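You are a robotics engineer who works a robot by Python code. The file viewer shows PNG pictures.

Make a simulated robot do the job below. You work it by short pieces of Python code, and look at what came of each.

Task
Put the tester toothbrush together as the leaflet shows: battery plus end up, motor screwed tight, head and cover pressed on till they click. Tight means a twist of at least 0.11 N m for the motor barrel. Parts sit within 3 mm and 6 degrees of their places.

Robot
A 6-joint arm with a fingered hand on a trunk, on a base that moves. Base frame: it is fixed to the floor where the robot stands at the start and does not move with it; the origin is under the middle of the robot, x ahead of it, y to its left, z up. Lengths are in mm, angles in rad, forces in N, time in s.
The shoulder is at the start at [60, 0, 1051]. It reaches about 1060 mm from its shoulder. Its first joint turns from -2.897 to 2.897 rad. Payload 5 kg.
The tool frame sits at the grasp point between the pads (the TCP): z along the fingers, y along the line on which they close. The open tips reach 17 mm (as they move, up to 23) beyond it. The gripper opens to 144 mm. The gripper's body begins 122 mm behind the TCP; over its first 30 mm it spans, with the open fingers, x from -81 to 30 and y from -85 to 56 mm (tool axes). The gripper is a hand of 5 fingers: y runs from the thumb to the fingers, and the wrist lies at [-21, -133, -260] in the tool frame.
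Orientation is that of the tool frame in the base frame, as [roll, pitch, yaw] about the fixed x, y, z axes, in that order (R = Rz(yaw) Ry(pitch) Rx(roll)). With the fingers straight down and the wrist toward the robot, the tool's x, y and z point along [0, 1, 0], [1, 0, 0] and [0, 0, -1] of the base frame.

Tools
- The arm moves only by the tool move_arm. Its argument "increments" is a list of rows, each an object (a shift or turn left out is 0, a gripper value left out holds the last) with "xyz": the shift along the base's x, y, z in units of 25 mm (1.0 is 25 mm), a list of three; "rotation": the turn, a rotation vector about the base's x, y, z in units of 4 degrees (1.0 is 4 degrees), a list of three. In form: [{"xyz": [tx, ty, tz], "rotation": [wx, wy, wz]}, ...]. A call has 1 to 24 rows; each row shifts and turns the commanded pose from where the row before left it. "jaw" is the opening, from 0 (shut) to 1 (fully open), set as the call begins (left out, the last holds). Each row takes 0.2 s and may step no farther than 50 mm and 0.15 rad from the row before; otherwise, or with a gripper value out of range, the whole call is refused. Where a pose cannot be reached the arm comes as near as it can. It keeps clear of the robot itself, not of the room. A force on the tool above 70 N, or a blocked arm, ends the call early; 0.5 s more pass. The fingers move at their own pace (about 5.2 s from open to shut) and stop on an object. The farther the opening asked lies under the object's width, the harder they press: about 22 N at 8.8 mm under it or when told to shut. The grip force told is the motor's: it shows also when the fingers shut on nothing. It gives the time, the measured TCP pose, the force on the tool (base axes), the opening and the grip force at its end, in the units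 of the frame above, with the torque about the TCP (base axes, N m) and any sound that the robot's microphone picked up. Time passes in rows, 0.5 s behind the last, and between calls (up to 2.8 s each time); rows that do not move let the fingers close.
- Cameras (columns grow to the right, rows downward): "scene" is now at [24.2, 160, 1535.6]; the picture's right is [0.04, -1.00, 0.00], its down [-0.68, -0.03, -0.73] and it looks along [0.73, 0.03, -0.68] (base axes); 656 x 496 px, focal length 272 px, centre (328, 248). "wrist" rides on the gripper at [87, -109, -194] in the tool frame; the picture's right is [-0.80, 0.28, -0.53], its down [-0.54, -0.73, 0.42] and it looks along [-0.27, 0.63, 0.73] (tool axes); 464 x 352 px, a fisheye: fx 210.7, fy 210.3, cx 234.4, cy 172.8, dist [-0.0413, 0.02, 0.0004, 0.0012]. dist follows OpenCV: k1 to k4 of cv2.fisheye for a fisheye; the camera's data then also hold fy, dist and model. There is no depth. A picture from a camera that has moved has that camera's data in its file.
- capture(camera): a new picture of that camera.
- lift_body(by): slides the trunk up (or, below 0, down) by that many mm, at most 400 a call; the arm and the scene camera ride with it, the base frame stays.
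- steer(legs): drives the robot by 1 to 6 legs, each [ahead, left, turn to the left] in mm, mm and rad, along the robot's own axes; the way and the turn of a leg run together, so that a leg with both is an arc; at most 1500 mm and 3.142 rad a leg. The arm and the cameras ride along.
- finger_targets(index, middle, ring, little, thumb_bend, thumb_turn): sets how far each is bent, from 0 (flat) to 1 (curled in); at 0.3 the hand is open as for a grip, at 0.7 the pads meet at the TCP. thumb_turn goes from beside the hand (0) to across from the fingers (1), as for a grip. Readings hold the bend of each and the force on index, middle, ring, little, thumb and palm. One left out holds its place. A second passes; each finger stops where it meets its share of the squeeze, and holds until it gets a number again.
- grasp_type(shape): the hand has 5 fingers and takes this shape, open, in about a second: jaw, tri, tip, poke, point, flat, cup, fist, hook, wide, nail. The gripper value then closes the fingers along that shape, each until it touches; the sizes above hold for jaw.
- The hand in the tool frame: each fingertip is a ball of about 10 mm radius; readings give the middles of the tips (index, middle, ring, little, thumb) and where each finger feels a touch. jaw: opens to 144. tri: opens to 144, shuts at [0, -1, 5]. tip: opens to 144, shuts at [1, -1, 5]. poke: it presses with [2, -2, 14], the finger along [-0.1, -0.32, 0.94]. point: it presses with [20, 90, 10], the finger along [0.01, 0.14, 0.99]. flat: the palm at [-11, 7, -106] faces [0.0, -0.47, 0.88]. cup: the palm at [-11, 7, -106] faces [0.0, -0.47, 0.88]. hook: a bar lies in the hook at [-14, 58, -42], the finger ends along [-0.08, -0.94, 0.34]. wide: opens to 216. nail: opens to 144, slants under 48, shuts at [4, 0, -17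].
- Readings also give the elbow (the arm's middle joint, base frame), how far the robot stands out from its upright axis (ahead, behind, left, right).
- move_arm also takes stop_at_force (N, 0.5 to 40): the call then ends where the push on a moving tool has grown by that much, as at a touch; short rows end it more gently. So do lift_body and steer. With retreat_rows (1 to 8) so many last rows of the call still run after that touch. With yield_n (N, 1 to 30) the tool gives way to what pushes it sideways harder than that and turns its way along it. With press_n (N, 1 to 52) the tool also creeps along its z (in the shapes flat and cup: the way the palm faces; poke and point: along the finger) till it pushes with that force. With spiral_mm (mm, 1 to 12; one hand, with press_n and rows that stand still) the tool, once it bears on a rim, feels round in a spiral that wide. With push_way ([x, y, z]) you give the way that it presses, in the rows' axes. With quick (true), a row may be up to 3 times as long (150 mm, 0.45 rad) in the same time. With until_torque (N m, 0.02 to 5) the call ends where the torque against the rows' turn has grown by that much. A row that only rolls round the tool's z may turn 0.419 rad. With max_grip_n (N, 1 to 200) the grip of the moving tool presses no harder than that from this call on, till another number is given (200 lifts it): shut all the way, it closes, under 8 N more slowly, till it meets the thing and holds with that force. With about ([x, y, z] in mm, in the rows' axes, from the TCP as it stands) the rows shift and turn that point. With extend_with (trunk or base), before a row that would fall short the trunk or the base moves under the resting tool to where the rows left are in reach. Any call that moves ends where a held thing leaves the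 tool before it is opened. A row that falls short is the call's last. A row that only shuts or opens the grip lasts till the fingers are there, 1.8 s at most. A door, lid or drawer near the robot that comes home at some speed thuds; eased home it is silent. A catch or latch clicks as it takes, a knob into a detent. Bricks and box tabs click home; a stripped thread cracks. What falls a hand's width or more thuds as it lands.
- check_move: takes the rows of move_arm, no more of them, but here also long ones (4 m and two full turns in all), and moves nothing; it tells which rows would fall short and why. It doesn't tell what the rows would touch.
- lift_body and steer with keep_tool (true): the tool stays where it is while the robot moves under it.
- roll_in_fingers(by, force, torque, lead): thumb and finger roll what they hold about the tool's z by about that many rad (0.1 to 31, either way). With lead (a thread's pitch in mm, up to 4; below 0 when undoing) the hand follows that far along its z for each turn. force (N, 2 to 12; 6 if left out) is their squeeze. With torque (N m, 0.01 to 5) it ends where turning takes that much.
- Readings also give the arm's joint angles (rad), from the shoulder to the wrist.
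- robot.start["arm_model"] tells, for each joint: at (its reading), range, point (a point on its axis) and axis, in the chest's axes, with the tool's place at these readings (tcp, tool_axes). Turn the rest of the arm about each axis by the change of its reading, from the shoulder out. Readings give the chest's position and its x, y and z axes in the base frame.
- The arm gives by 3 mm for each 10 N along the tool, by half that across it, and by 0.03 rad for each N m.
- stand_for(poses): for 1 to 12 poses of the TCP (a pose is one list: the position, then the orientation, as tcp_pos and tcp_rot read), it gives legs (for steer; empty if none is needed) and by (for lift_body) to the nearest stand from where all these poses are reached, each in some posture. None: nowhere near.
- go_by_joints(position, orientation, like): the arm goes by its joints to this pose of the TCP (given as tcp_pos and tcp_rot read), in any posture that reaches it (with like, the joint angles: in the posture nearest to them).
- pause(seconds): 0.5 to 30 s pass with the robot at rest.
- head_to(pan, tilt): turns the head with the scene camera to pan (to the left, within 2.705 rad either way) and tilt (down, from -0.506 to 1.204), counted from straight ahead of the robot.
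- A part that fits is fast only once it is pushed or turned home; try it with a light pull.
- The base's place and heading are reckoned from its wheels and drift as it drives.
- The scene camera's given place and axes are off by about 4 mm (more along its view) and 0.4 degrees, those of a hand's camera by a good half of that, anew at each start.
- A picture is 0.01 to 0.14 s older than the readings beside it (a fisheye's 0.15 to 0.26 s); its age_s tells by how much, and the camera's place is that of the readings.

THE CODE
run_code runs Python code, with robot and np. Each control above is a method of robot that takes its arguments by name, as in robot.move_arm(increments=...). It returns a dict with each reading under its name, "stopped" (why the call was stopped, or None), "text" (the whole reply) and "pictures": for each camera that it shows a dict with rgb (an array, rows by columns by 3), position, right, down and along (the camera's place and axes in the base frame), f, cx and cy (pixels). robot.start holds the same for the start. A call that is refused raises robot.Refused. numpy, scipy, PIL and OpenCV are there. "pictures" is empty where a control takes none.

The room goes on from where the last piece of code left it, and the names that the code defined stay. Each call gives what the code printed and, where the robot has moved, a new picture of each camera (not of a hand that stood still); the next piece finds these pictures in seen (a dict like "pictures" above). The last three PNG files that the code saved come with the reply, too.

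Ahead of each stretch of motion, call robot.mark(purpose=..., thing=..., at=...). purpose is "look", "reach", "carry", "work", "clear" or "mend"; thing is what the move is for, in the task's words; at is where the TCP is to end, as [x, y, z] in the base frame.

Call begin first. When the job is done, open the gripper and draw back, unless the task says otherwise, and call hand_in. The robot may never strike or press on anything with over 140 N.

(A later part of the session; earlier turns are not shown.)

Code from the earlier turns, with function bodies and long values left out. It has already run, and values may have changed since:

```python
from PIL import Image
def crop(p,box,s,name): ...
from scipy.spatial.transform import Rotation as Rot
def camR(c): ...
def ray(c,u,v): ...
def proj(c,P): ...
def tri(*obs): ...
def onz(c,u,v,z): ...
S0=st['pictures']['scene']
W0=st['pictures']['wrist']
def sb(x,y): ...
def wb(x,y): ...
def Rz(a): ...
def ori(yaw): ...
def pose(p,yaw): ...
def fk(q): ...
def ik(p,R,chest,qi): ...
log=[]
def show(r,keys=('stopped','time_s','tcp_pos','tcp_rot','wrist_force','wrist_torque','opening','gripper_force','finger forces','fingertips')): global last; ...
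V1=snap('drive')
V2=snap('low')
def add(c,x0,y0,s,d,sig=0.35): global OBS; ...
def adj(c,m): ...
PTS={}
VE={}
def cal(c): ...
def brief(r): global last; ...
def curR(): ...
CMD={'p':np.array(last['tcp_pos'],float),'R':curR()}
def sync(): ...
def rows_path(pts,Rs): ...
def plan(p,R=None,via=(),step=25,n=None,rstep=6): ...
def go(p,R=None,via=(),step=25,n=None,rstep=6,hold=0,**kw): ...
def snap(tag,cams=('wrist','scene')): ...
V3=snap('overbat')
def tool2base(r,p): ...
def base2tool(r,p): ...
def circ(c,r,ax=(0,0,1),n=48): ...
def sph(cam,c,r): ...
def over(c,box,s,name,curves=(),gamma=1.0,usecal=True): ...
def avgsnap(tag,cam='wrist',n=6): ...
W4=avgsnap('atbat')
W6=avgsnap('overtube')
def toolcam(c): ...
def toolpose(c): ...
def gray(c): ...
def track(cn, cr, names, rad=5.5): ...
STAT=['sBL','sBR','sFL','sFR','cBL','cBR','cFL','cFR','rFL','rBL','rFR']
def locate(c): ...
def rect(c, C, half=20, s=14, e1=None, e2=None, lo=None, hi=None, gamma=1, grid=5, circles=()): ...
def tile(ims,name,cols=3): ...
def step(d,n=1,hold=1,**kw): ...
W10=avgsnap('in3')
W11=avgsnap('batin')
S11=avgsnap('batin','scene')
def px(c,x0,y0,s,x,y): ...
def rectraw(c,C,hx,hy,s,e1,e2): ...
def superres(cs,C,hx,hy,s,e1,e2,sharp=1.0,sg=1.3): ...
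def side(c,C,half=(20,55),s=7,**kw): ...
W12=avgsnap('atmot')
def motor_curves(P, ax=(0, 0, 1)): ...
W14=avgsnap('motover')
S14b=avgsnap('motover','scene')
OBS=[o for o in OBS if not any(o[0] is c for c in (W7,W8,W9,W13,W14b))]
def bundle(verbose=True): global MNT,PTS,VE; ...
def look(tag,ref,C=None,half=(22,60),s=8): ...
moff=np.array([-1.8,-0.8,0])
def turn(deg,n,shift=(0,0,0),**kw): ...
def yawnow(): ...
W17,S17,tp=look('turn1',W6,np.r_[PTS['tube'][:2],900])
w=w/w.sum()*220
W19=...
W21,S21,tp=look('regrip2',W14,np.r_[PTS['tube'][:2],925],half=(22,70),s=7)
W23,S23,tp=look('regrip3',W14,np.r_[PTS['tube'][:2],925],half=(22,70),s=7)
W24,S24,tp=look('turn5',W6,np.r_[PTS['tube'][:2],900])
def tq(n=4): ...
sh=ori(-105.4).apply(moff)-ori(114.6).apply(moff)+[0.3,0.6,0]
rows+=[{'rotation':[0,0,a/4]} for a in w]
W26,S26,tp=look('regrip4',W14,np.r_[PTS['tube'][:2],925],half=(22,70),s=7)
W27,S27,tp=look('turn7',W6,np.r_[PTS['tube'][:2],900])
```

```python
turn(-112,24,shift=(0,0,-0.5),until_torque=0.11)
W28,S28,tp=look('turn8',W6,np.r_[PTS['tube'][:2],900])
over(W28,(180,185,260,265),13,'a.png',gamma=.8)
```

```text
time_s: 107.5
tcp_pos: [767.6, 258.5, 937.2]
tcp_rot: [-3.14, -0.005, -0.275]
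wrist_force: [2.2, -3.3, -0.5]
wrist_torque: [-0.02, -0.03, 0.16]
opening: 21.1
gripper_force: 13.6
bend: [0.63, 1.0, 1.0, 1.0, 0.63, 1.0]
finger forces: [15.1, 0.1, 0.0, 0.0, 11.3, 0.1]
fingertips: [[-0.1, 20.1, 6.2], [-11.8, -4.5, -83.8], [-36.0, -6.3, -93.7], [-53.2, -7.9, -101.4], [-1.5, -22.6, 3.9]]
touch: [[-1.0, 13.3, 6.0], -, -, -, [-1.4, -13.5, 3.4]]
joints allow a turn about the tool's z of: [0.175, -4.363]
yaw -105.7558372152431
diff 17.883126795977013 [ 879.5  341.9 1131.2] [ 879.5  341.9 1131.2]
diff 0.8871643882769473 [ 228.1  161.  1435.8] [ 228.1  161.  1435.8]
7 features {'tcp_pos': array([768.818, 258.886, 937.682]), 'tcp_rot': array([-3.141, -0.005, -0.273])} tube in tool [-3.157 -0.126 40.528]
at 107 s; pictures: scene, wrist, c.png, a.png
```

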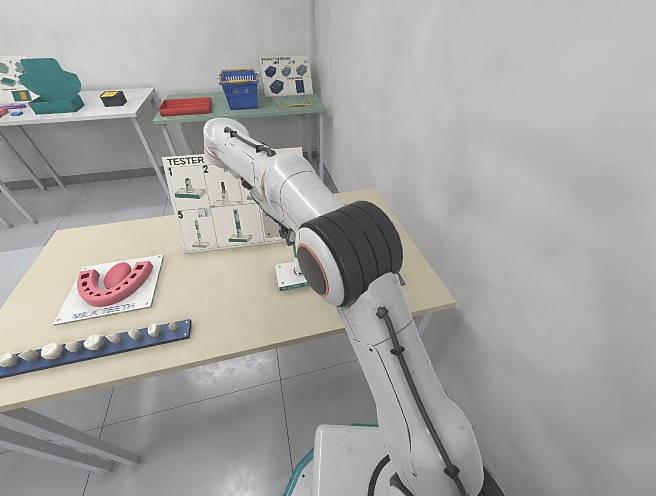

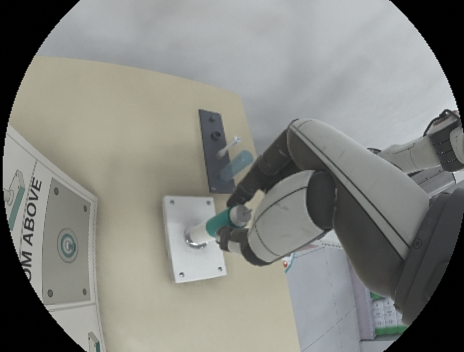

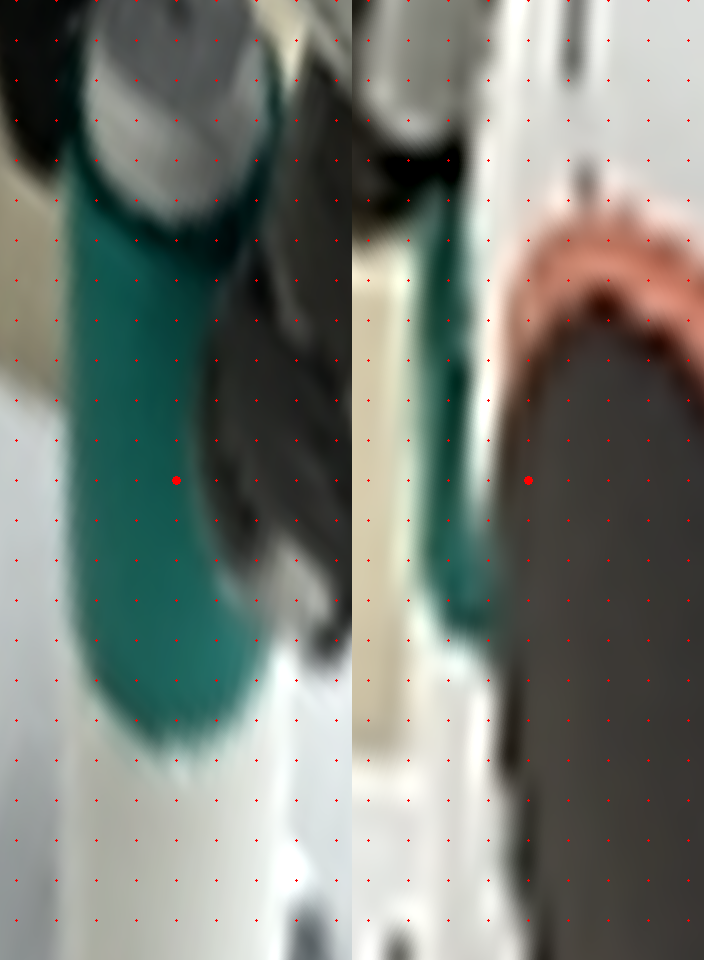

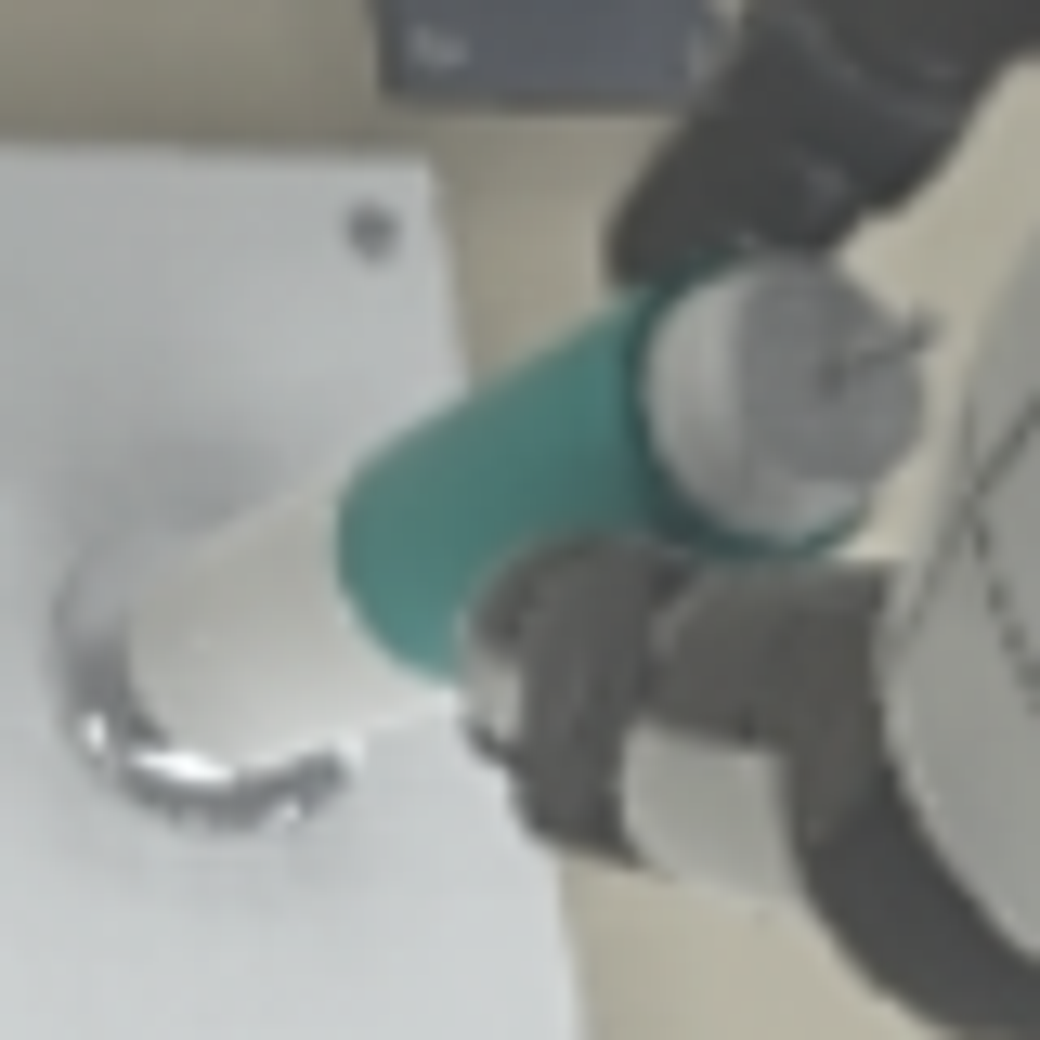

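```python
tq(4)
```

```text
time_s: 109.5
tcp_pos: [767.6, 258.9, 937.1]
tcp_rot: [3.137, -0.005, -0.273]
wrist_force: [-1.9, -3.9, 0.1]
mean force: [-1.9, -3.19, -0.25]
wrist_torque: [-0.06, 0.03, 0.13]
opening: 21.5
gripper_force: 14.5
bend: [0.63, 1.0, 1.0, 1.0, 0.63, 1.0]
finger forces: [15.7, 0.1, 0.0, 0.0, 10.7, 0.1]
fingertips: [[1.7, 20.1, 5.7], [-11.8, -4.5, -83.8], [-36.0, -6.3, -93.7], [-53.2, -7.9, -101.4], [0.0, -21.8, 4.5]]
touch: [[-1.2, 13.7, 6.2], -, -, -, [-2.0, -14.0, 4.2]]
[0.11 0.12 0.11 0.13] mean [-0.062  0.018  0.117]
at 110 s; pictures: scene, wrist
```

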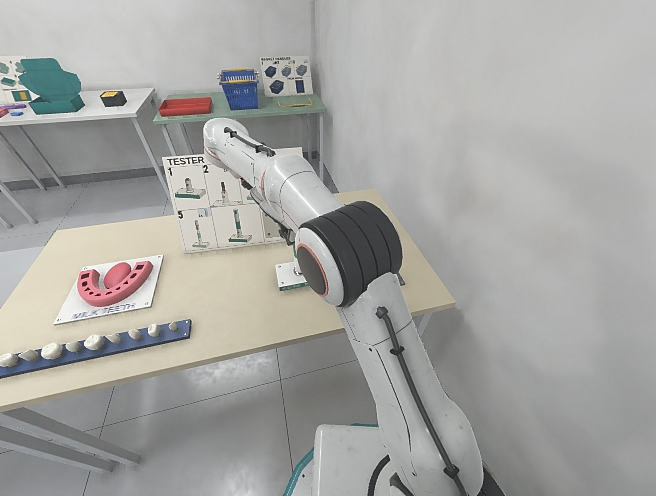

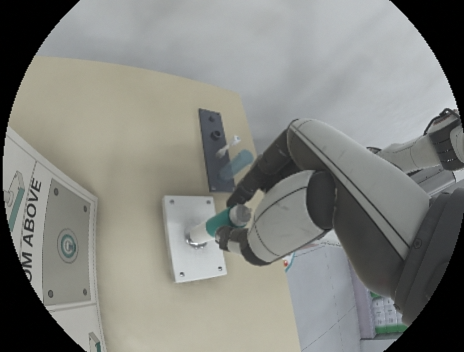

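```python
turn(-4,5,shift=(0,-0.4,0),until_torque=0.05)
tq(3)
```

```text
time_s: 110.7
tcp_pos: [767.1, 258.5, 937.4]
tcp_rot: [3.136, 0.0, -0.333]
wrist_force: [-0.2, -2.0, -0.3]
wrist_torque: [-0.02, -0.05, 0.16]
opening: 21.4
gripper_force: 13.9
bend: [0.64, 1.0, 1.0, 1.0, 0.63, 1.0]
finger forces: [14.9, 0.0, 0.1, 0.0, 10.6, 0.0]
fingertips: [[1.7, 20.1, 5.7], [-11.8, -4.5, -83.8], [-36.0, -6.3, -93.7], [-53.2, -7.9, -101.4], [1.3, -22.8, 3.6]]
touch: [[0.2, 13.3, 6.0], -, -, -, [0.0, -13.4, 3.7]]
joints allow a turn about the tool's z of: [0.175, -4.363]
yaw -109.07917086234048
time_s: 112.2
tcp_pos: [767.1, 258.5, 937.4]
tcp_rot: [3.137, -0.001, -0.336]
wrist_force: [-0.8, -4.0, 0.4]
mean force: [-0.77, -2.71, -0.37]
wrist_torque: [0.01, -0.01, 0.17]
opening: 21.4
gripper_force: 14.3
bend: [0.64, 1.0, 1.0, 1.0, 0.63, 1.0]
finger forces: [14.6, 0.1, 0.0, 0.0, 10.4, 0.0]
fingertips: [[1.7, 20.1, 5.7], [-11.8, -4.5, -83.8], [-36.0, -6.3, -93.7], [-53.2, -7.9, -101.4], [1.3, -22.8, 3.6]]
touch: [[-0.3, 13.2, 6.3], -, -, -, [0.2, -14.2, 3.7]]
[0.16 0.17 0.17] mean [ 0.    -0.     0.167]
at 112 s; pictures: scene, wrist
```

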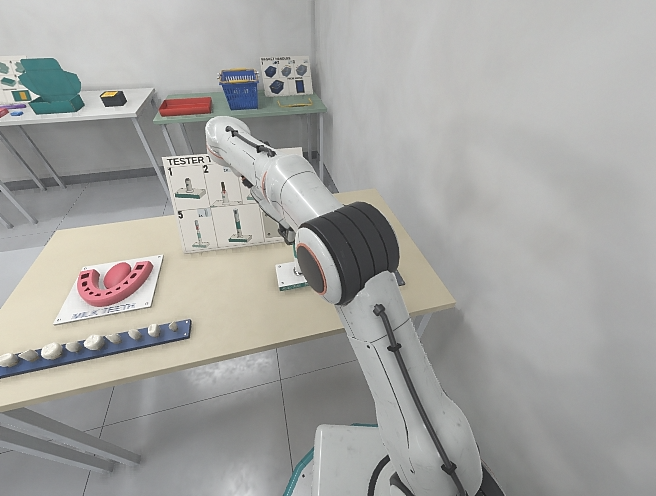

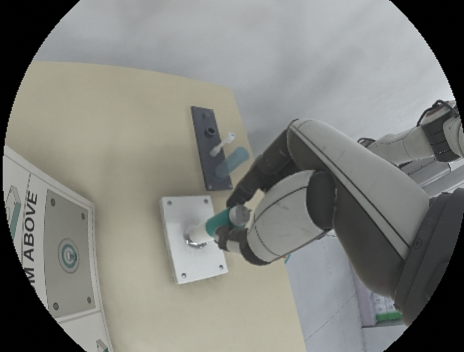

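```python
keep=(S0,W0,V1['wrist'],V2['wrist'],V2['scene'],V3['wrist'],W4,W6,W10,W11,W12,W14,W17,W23,W26,W27,W28)
allobs=list(OBS);OBS=[o for o in OBS if any(o[0] is c for c in keep)]
oldVE=dict(VE)
over(W28,(150,100,270,290),6,'b.png',[PTS[k] for k in STAT])
H=(PTS['cov']+PTS['bat'])/2;H[2]=842;print(H)
tile([side(c,H,half=(17,50),s=8) for c in (W12,W4,V3['wrist'],W28,S11)],'a.png',5)
tile([rect(c,np.r_[H[:2],868],18,11) for c in (W14,W19,W21,W26,W23,V1['wrist'])],'c.png',3)
```

```text
[736.509  79.931 842.   ]
at 112 s; pictures: b.png, a.png, c.png
```

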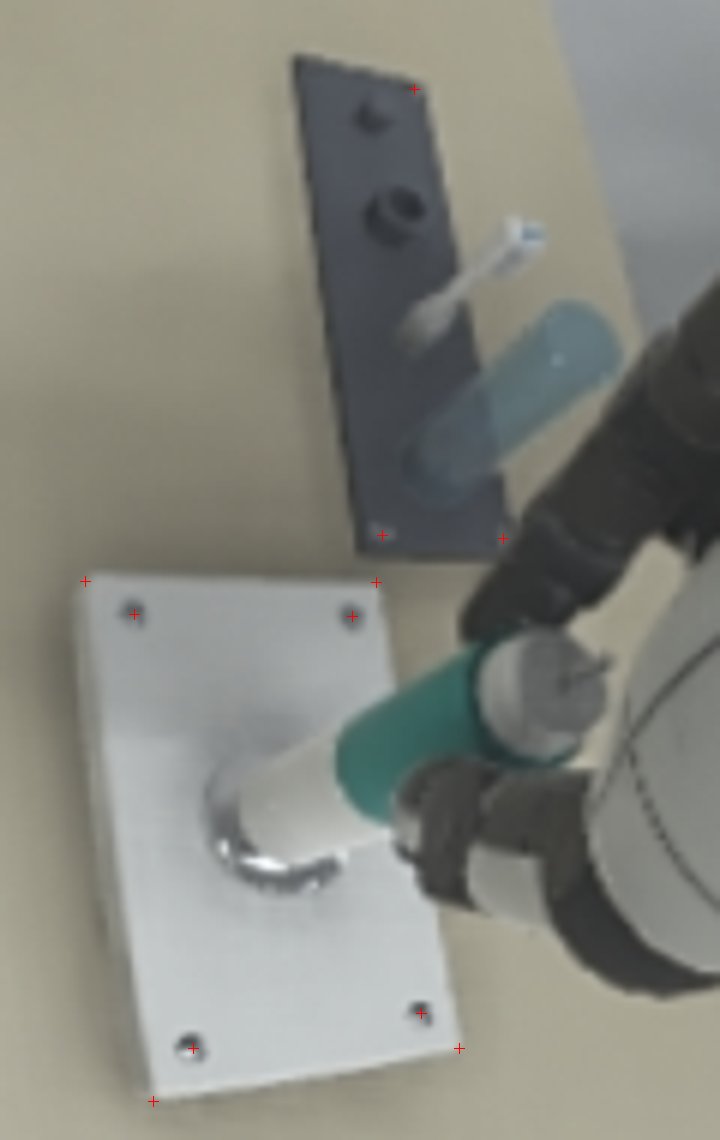

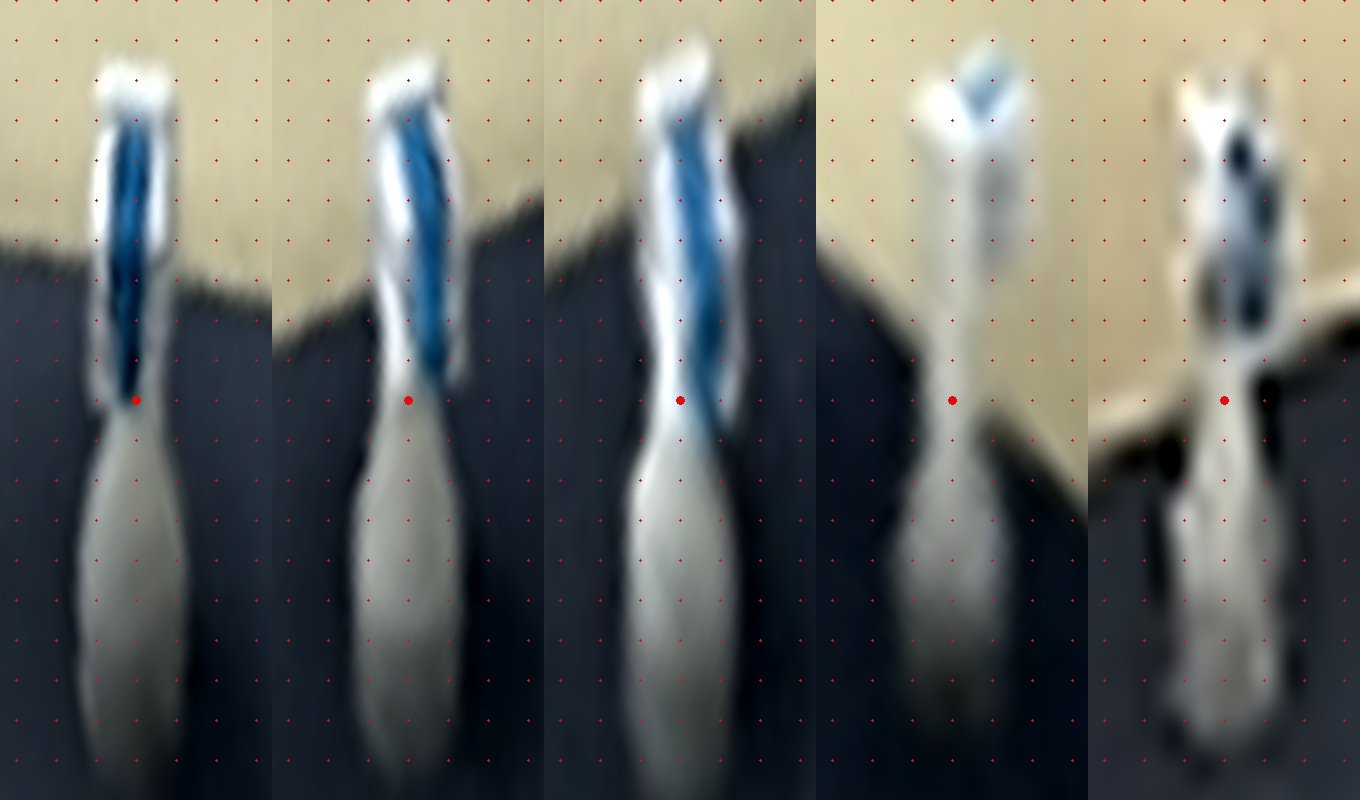

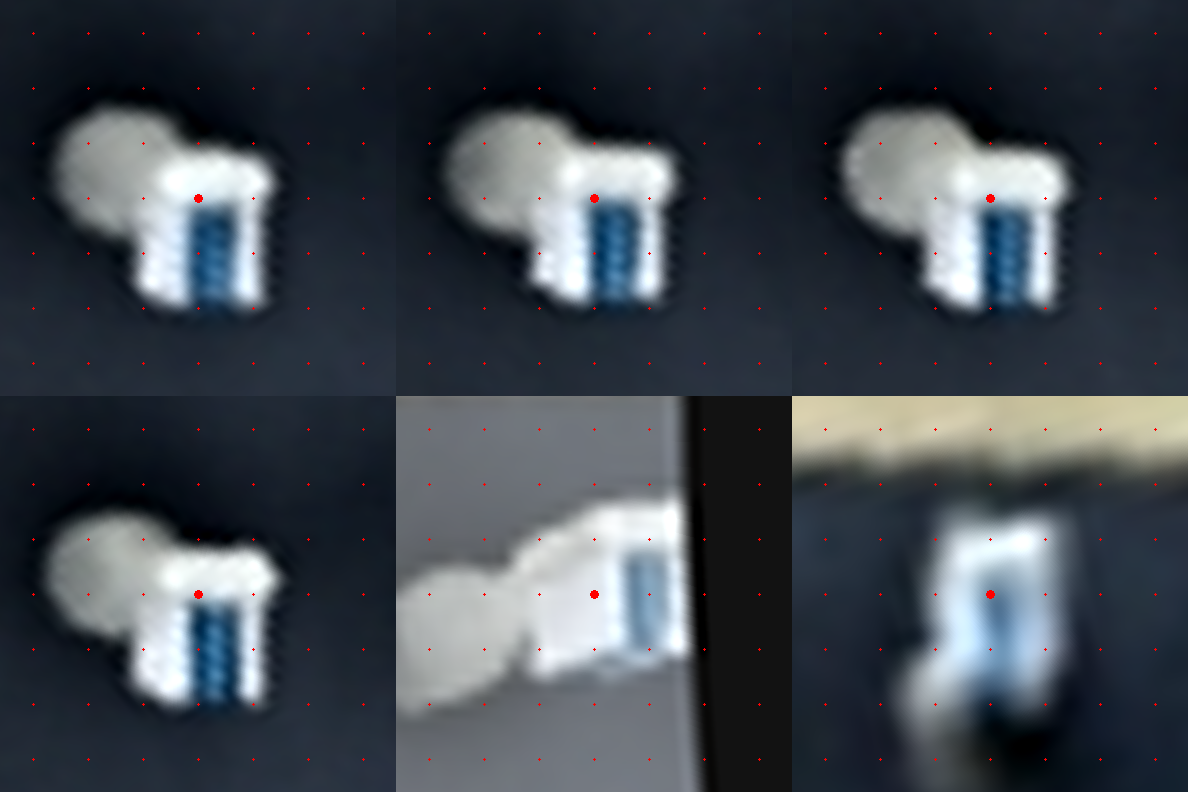

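```python
def tips(c,r=None):
    r=c['r'] if r is None else r
    return [sph(c,tool2base(r,p),9) for p in c['r']['fingertips']]
def axis_curves(r): return [np.array([tool2base(r,[-1,-1,z]) for z in np.linspace(-55,20,16)])]+[tool2base(r,[-1,-1,z]) for z in (-55,-35,0)]
ims=[]
for c in (S26,S14b,S23):
    over(c,(262,180,332,260),7,'t.png',tips(c)+axis_curves(c['r']),gamma=.55);ims.append(Image.open('t.png').copy())
tile(ims,'a.png')
over(W26,(200,120,330,260),8,'b.png',tips(W26,toolpose(W26))+axis_curves(toolpose(W26)),gamma=.55)
over(W11,(200,120,330,260),8,'c.png',tips(W11,toolpose(W11))+axis_curves(toolpose(W11)),gamma=.55)
```

```text
at 112 s; pictures: a.png, b.png, c.png
```

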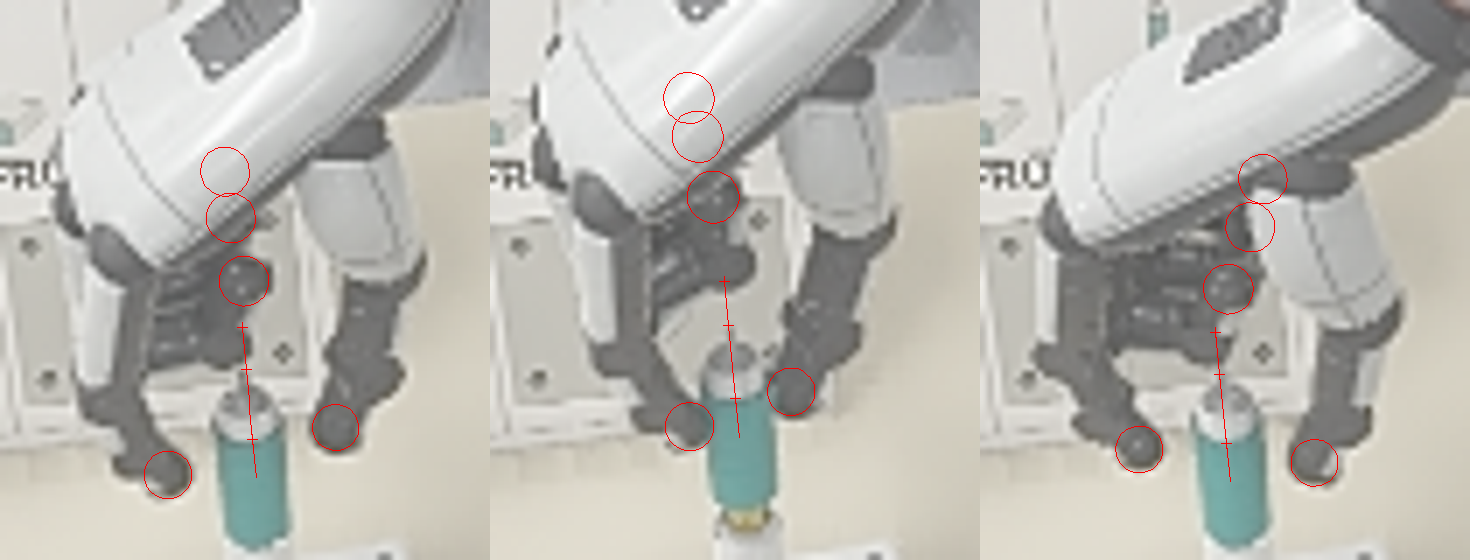

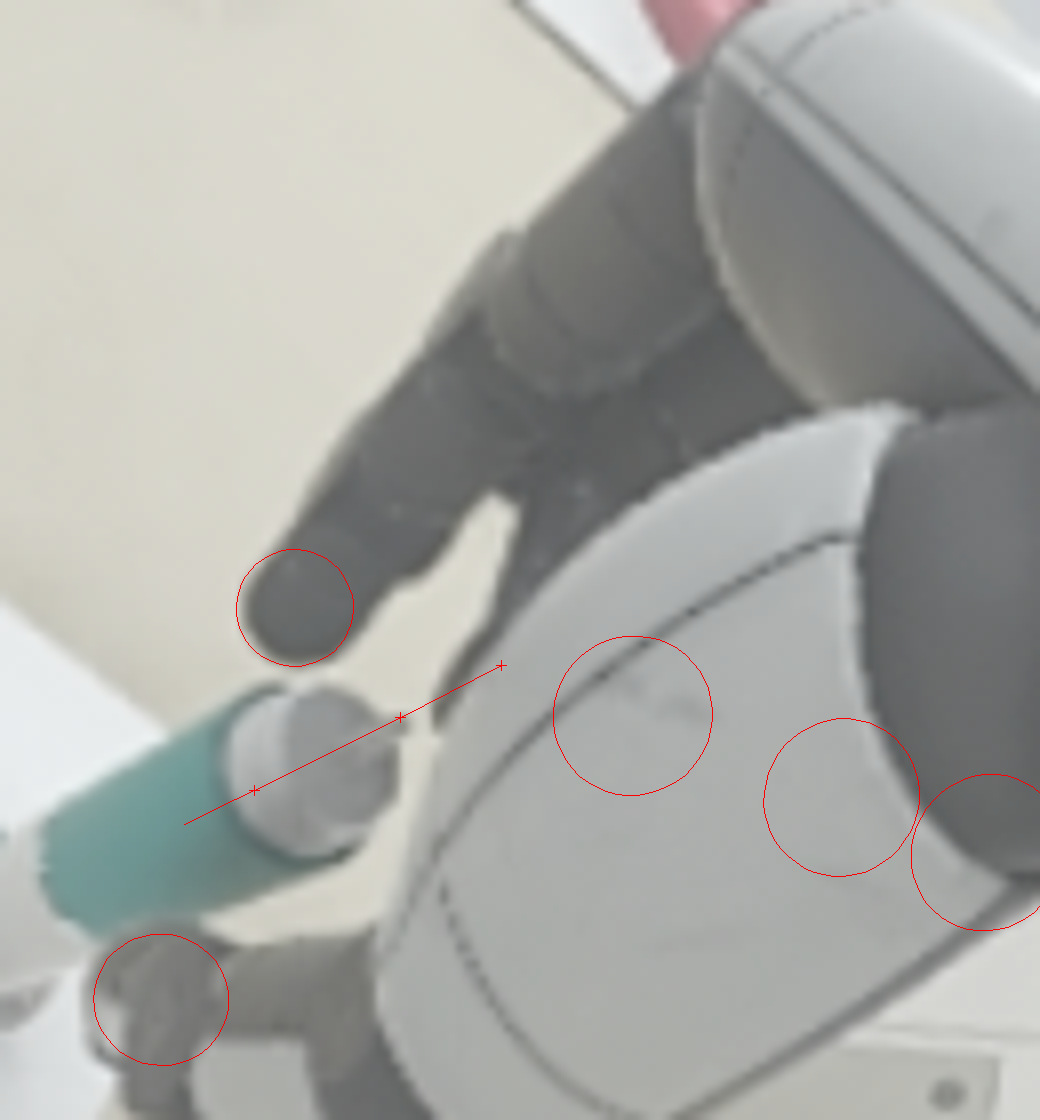

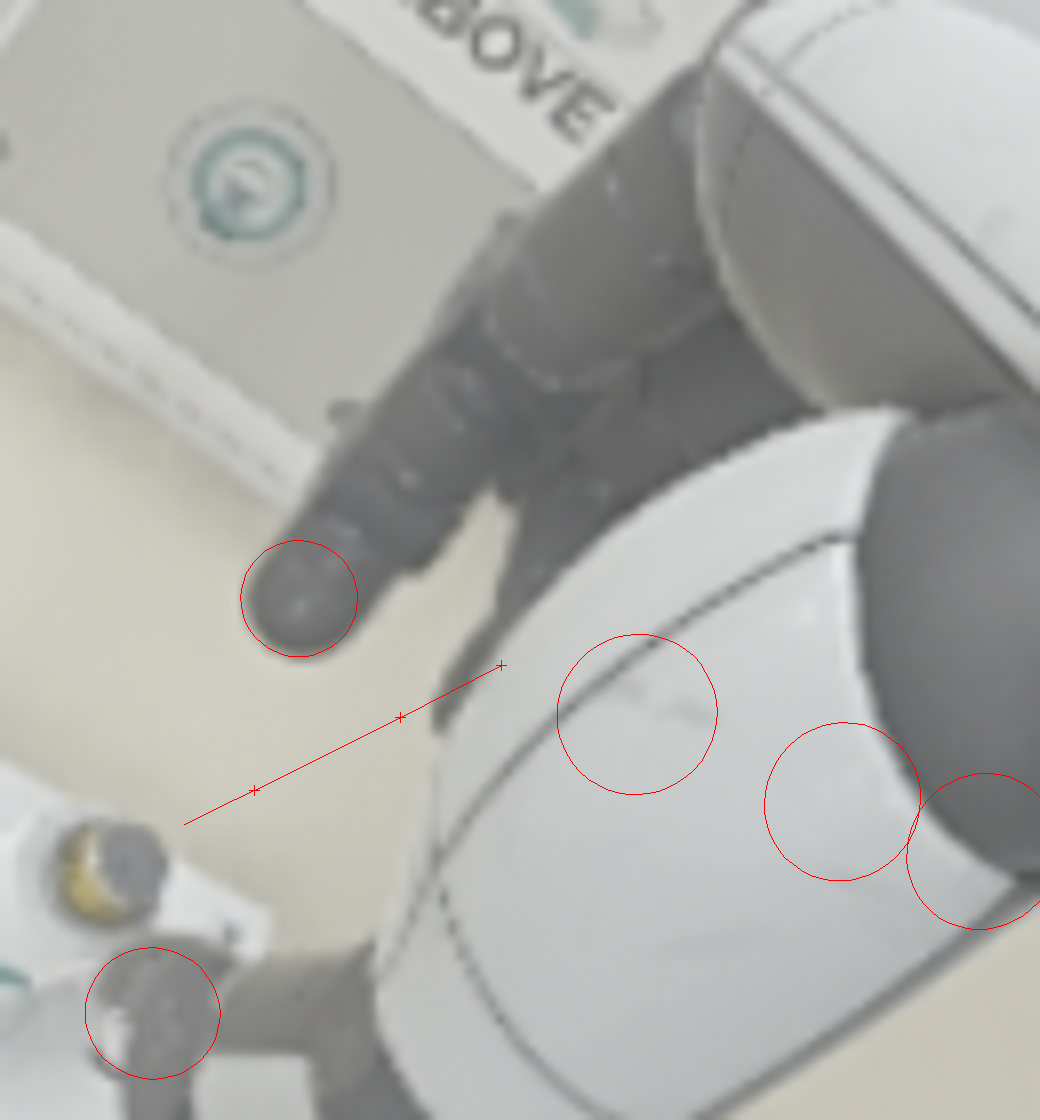

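```python
for c,wv,(x,y) in ((S26,W26,(228,345)),(S23,W23,(225,342)),(S14b,W14,(243,265))):
    o,d=ray(cal(c),262+x/7-.5,180+y/7-.5);r=toolpose(wv);o2=base2tool(r,o);d2=base2tool(r,o+d)-o2
    print([o2+d2*(xx-o2[0])/d2[0] for xx in (-13,-17)])
add(W28,150,100,6,{'sBR':(133,612),'sFR':(351,616),'sBL':(190,1047),'sFL':(420,1013),'cBR':(87,573),'cFR':(382,582),'cBL':(153,1101),'cFL':(461,1049),'rBL':(382,533),'rFR':(413,92)})
OBS=[o for o in OBS if not (o[0] is W28 and o[1]=='rFL')]
bundle()
for c in (W19,W21): 
    OBS+=[o for o in allobs if o[0] is c];locate(c)
OBS=[o for o in OBS if any(o[0] is c for c in keep)]
H=(PTS['cov']+PTS['bat'])/2;H[2]=842;print(H)
tile([side(c,H,half=(17,50),s=8) for c in (W12,W4,W28,W24,W27)],'a.png',5)
print('stand yaw',np.degrees(np.arctan2(*((PTS['sBL']-PTS['sFL']+PTS['sBR']-PTS['sFR'])[1::-1]))),np.degrees(np.arctan2(*((PTS['sBL']-PTS['sBR']+PTS['sFL']-PTS['sFR'])[1::-1])))-90,np.degrees(np.arctan2(*((PTS['rFL']-PTS['rFR'])[1::-1])))-90)
```

```text
[array([-13.   ,   1.721, -39.062]), array([-17.   ,   0.781, -35.729])]
[array([-13.   ,   7.631, -38.904]), array([-17.   ,   8.705, -35.534])]
[array([-13.   ,  -7.799, -51.957]), array([-17.   ,  -8.943, -48.86 ])]
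start scene rms 0.18 [0.131 0.204 0.068] [-0.466  0.432 -0.421]
start wrist rms 0.20 [ 0.246 -0.15   0.07 ] [ 0.336  0.166 -0.866]
low wrist rms 0.21 [ 0.055 -0.224 -1.75 ] [ 0.969 -0.967  1.754]
drive wrist rms 0.21 [ 1.277  0.665 -1.238] [ 0.092 -0.306 -1.519]
low scene rms 0.15 [ 0.076 -0.051  0.004] [ 0.047 -0.152  0.055]
overbat wrist rms 0.25 [-0.402 -0.824  0.191] [ 0.413 -1.031 -0.775]
atbat wrist rms 0.22 [-1.555 -0.845  0.599] [-0.253 -1.339 -0.182]
overtube wrist rms 0.19 [-0.562  0.55   0.428] [ 0.241 -0.157 -0.868]
in3 wrist rms 0.14 [ 0.039 -0.308 -0.144] [-0.06   0.308  0.585]
batin wrist rms 0.13 [0.031 1.136 0.181] [-1.178  0.517  0.547]
atmot wrist rms 0.29 [ 0.884  0.04  -1.462] [ 0.265 -0.     1.754]
motover wrist rms 0.23 [-0.238  0.646  0.868] [-0.713  0.152  0.504]
turn1 wrist rms 0.20 [-0.632  0.304  0.07 ] [ 0.747 -1.703 -8.315]
regrip3 wrist rms 0.44 [ 1.243  0.385 -0.357] [-1.985  3.623  4.524]
regrip4 wrist rms 0.24 [ 0.18  -0.012  0.772] [-0.407  0.613  0.874]
turn7 wrist rms 0.20 [ 0.415 -0.369  0.426] [0.095 0.942 0.353]
turn8 wrist rms 0.33 [-0.333 -0.437  0.545] [ 2.21  -0.445 -1.001]
{'wrist': (array([ 1.202,  0.961, -0.396]), array([ 3.133, -2.421,  2.647]), array([0.185, 0.141])), 'scene': (array([1.976, 1.395, 1.788]), array([-7.939,  4.754, -6.611]), array([-0.171, -0.177]))} [-1.271  2.645 -0.005]
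bat [750.321  32.804 856.914] [0.879 0.64  2.221]
cBL [788.387 339.798 821.918] [0.569 0.579 1.962]
cBR [827.995 208.158 821.892] [0.536 0.525 1.964]
cFL [703.599 314.159 821.644] [0.509 0.53  1.955]
cFR [743.528 181.063 821.92 ] [0.456 0.458 1.954]
cov [722.675 127.174 894.961] [0.549 0.499 1.921]
rBL [737.367 157.318 807.639] [0.468 0.468 1.972]
rFL [693.5   143.798 807.508] [0.484 0.486 1.969]
rFR [749.785 -42.925 807.345] [0.733 0.769 1.985]
sBL [780.768 324.629 824.068] [0.549 0.55  1.957]
sBR [813.53  214.327 824.028] [0.511 0.502 1.957]
sFL [717.853 305.669 823.936] [0.494 0.513 1.948]
sFR [750.76  195.427 824.003] [0.449 0.453 1.948]
tip [765.182 -15.344 886.07 ] [0.858 0.752 2.058]
tube [765.908 260.043 897.375] [0.501 0.501 1.897]
[736.498  79.989 842.   ]
stand yaw 16.76377519633752 16.581511828573426 16.774522986313954
at 112 s; pictures: a.png
```

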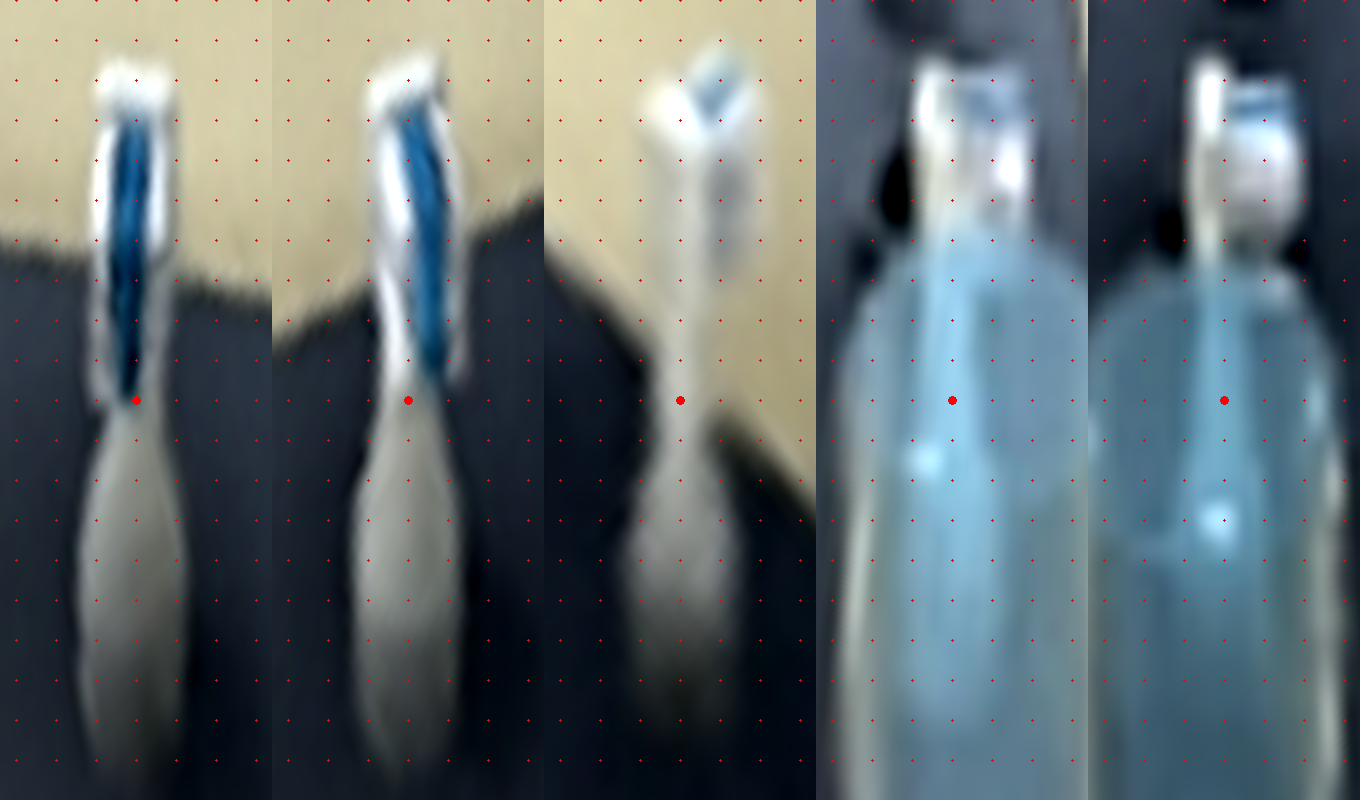

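```python
YAW=16.7
sync();CMD['p']=np.array([768.,258.6,937.5]);CMD['R']=ori(yawnow())
p0=CMD['p'].copy()
robot.mark(purpose='clear',thing='motor barrel',at=(p0+[0,0,62]).tolist())
y0=yawnow()
pts=[p0+[0,0,z] for z in (0,0,0,3,12,26,44,62)];Rs=[ori(y0+a) for a in (0,0,0,1,4,9,15,22)]
brief(robot.move_arm(increments=rows_path(pts,Rs)[2:],jaw=0.3));CMD['p']=pts[-1];CMD['R']=Rs[-1]
tgt=np.r_[H[:2],850]-ori(YAW).apply([1.0,-1.2,0])
robot.mark(purpose='reach',thing='brush head',at=tgt.tolist())
t1=tgt+[0,0,55]
via=[CMD['p']+[0,-20,25],t1+[0,0,100],t1+[0,0,50]]
print(np.array(plan(t1,ori(YAW),via,n=17)[0]))
go(t1,ori(YAW),via=via,n=17,hold=1)
W29,S29,tp=look('overhead',V3['wrist'],H,half=(17,50))
print('head in tool',base2tool(tp,H))
over(W29,(60,20,260,260),5,'a.png')
```

```text
time_s: 114.8
tcp_pos: [767.2, 259.7, 1001.2]
tcp_rot: [-3.137, -0.001, 0.044]
wrist_force: [-0.1, 0.4, 0.7]
wrist_torque: [0.02, 0.01, -0.01]
opening: 43.7
gripper_force: 0.0
bend: [0.57, 0.93, 0.95, 0.96, 0.57, 1.0]
finger forces: [0.0, 0.0, 0.1, 0.1, 0.1, 0.0]
fingertips: [[0.0, 32.6, 6.6], [-12.0, -5.8, -66.8], [-34.3, -10.3, -80.0], [-51.8, -10.6, -88.5], [0.5, -33.1, 4.3]]
joints allow a turn about the tool's z of: [0.175, -3.84]
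[[ 767.507  251.992 1004.144]
 [ 766.281  242.333 1007.119]
 [ 764.532  230.459 1008.79 ]
 [ 762.363  216.761 1009.291]
 [ 759.849  201.578 1008.623]
 [ 757.068  185.272 1006.724]
 [ 754.101  168.258 1003.494]
 [ 751.042  151.012  998.797]
 [ 748.001  134.092  992.459]
 [ 745.109  118.178  984.277]
 [ 742.532  104.126  974.08 ]
 [ 740.467   92.95   961.955]
 [ 739.07    85.443  948.614]
 [ 738.323   81.446  935.365]
 [ 738.023   79.844  923.358]
 [ 737.942   79.419  913.169]
 [ 737.934   79.376  905.   ]]
time_s: 119.4
tcp_pos: [737.2, 81.2, 904.9]
tcp_rot: [-3.14, -0.007, 1.854]
wrist_force: [0.3, 0.9, -0.5]
wrist_torque: [-0.02, 0.01, -0.02]
opening: 43.6
gripper_force: 0.0
bend: [0.57, 0.93, 0.95, 0.96, 0.57, 1.0]
finger forces: [0.1, 0.0, 0.0, 0.0, 0.0, 0.0]
fingertips: [[0.0, 32.6, 6.6], [-12.0, -5.8, -66.8], [-34.3, -10.3, -80.0], [-51.8, -10.6, -88.5], [0.5, -33.1, 4.3]]
joints allow a turn about the tool's z of: [0.0, -1.92]
diff 16.56174079153605 [ 610.8  131.  1100. ] [ 610.8  131.  1100. ]
diff 0.8869031520456334 [ 226.8  160.  1435.9] [ 226.8  160.  1435.9]
11 features {'tcp_pos': array([736.751,  80.407, 905.049]), 'tcp_rot': array([-3.136, -0.009,  1.854])} tube in tool [164.253  78.25    8.725]
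head in tool [-0.89  -0.032 63.044]
at 119 s; pictures: scene, wrist, c.png, a.png
```

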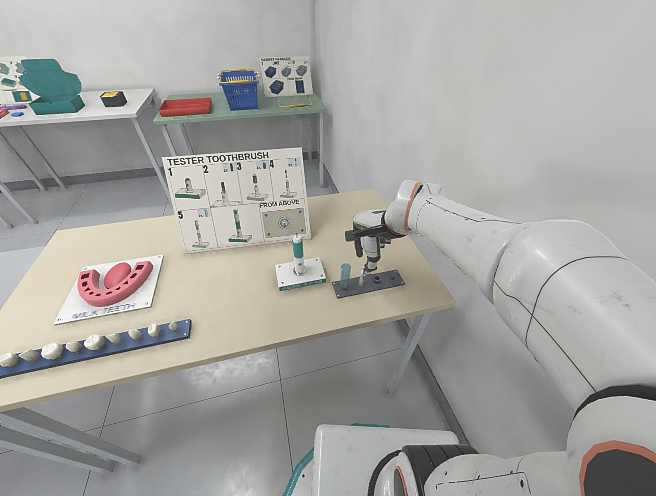

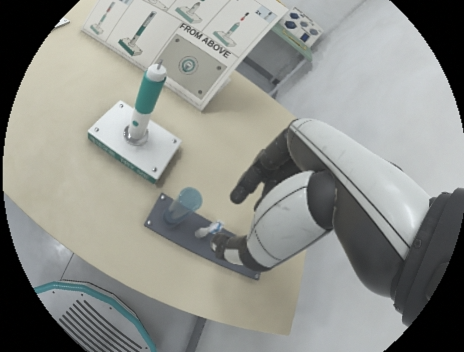

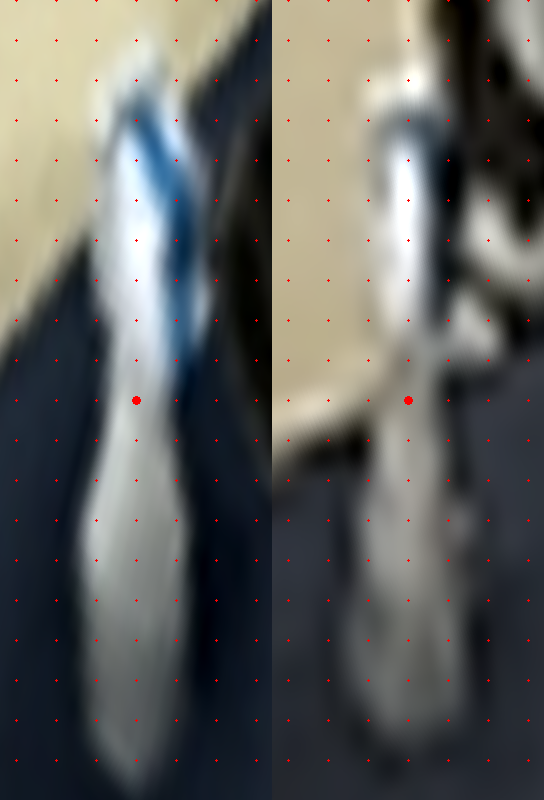

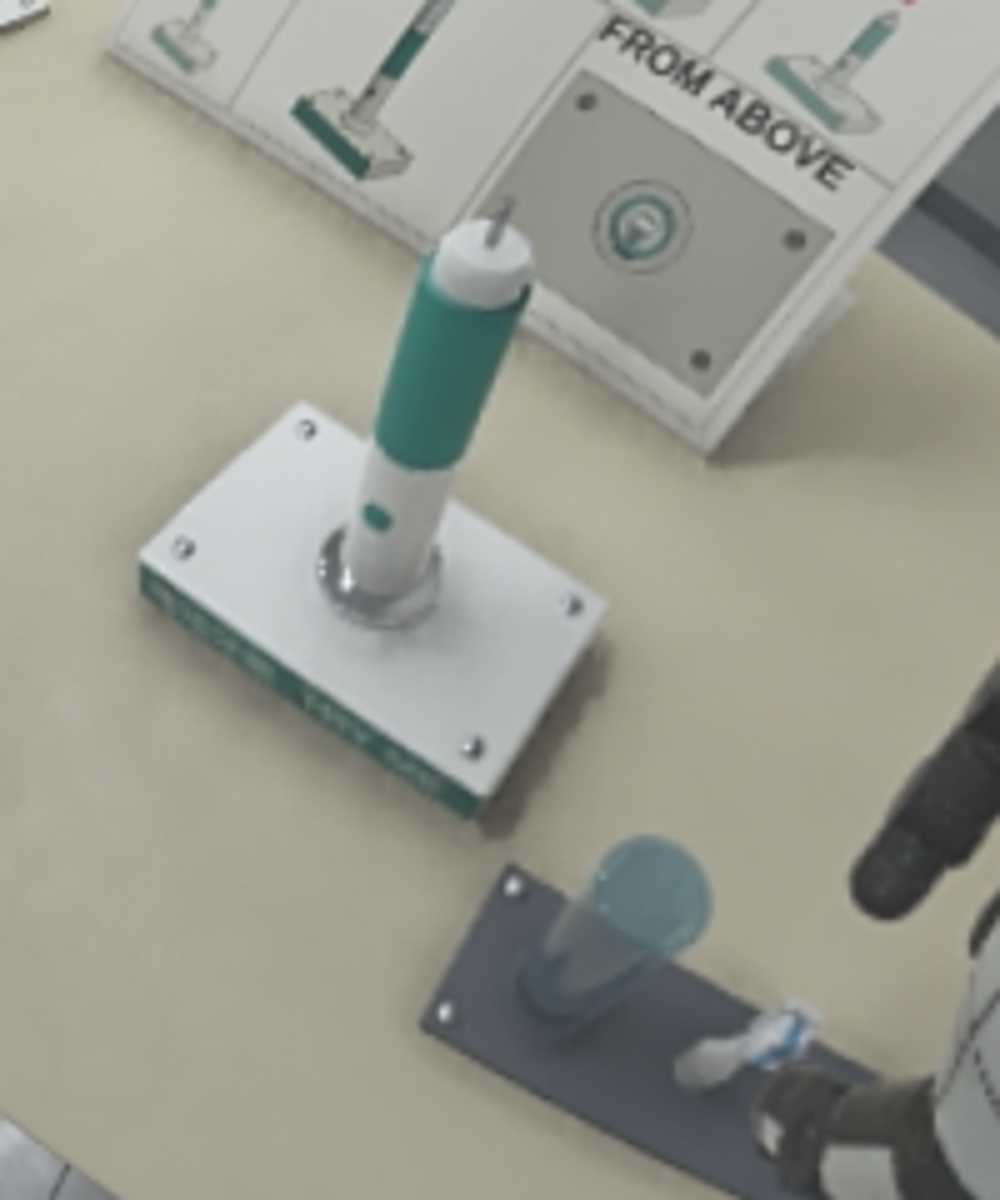

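```python
def set_R_from(tp,k=0.6):
    Rm=Rot.from_euler('xyz',tp['tcp_rot']);CMD['R']=Rot.from_rotvec(k*(Rm*CMD['R'].inv()).as_rotvec())*CMD['R']
set_R_from(tp)
go(tgt+[0,-0.4,0],ori(YAW),n=5,hold=1)
W30,S30,tp=look('athead',W29,H,half=(17,50))
print('head in tool',base2tool(tp,H))
over(W30,(180,180,270,270),12,'a.png',gamma=.7)
tile([side(c,np.r_[PTS['tube'][:2],935],half=(20,55),s=8) for c in (W29,W30,S30)],'b.png',4)
```

```text
time_s: 120.8
tcp_pos: [736.0, 79.1, 850.4]
tcp_rot: [3.141, 0.001, 1.861]
wrist_force: [-0.7, 0.3, 0.5]
wrist_torque: [0.01, -0.01, 0.0]
opening: 43.6
gripper_force: 0.1
bend: [0.57, 0.93, 0.95, 0.96, 0.57, 1.0]
finger forces: [0.1, 0.0, 0.0, 0.0, 0.0, 0.0]
fingertips: [[0.0, 32.6, 6.6], [-12.0, -5.8, -66.8], [-34.3, -10.3, -80.0], [-51.8, -10.6, -88.5], [0.5, -33.1, 4.3]]
joints allow a turn about the tool's z of: [0.0, 0.0]
diff 15.053418070794148 [ 605.8  131.1 1043.5] [ 605.8  131.1 1043.5]
diff 0.887492214135851 [ 226.9  160.  1435.9] [ 226.9  160.  1435.9]
11 features {'tcp_pos': array([736.209,  80.064, 852.773]), 'tcp_rot': array([3.141, 0.001, 1.862])} tube in tool [163.826  80.152 -44.73 ]
head in tool [-0.144  0.251 10.773]
at 121 s; pictures: scene, wrist, c.png, a.png, b.png
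```

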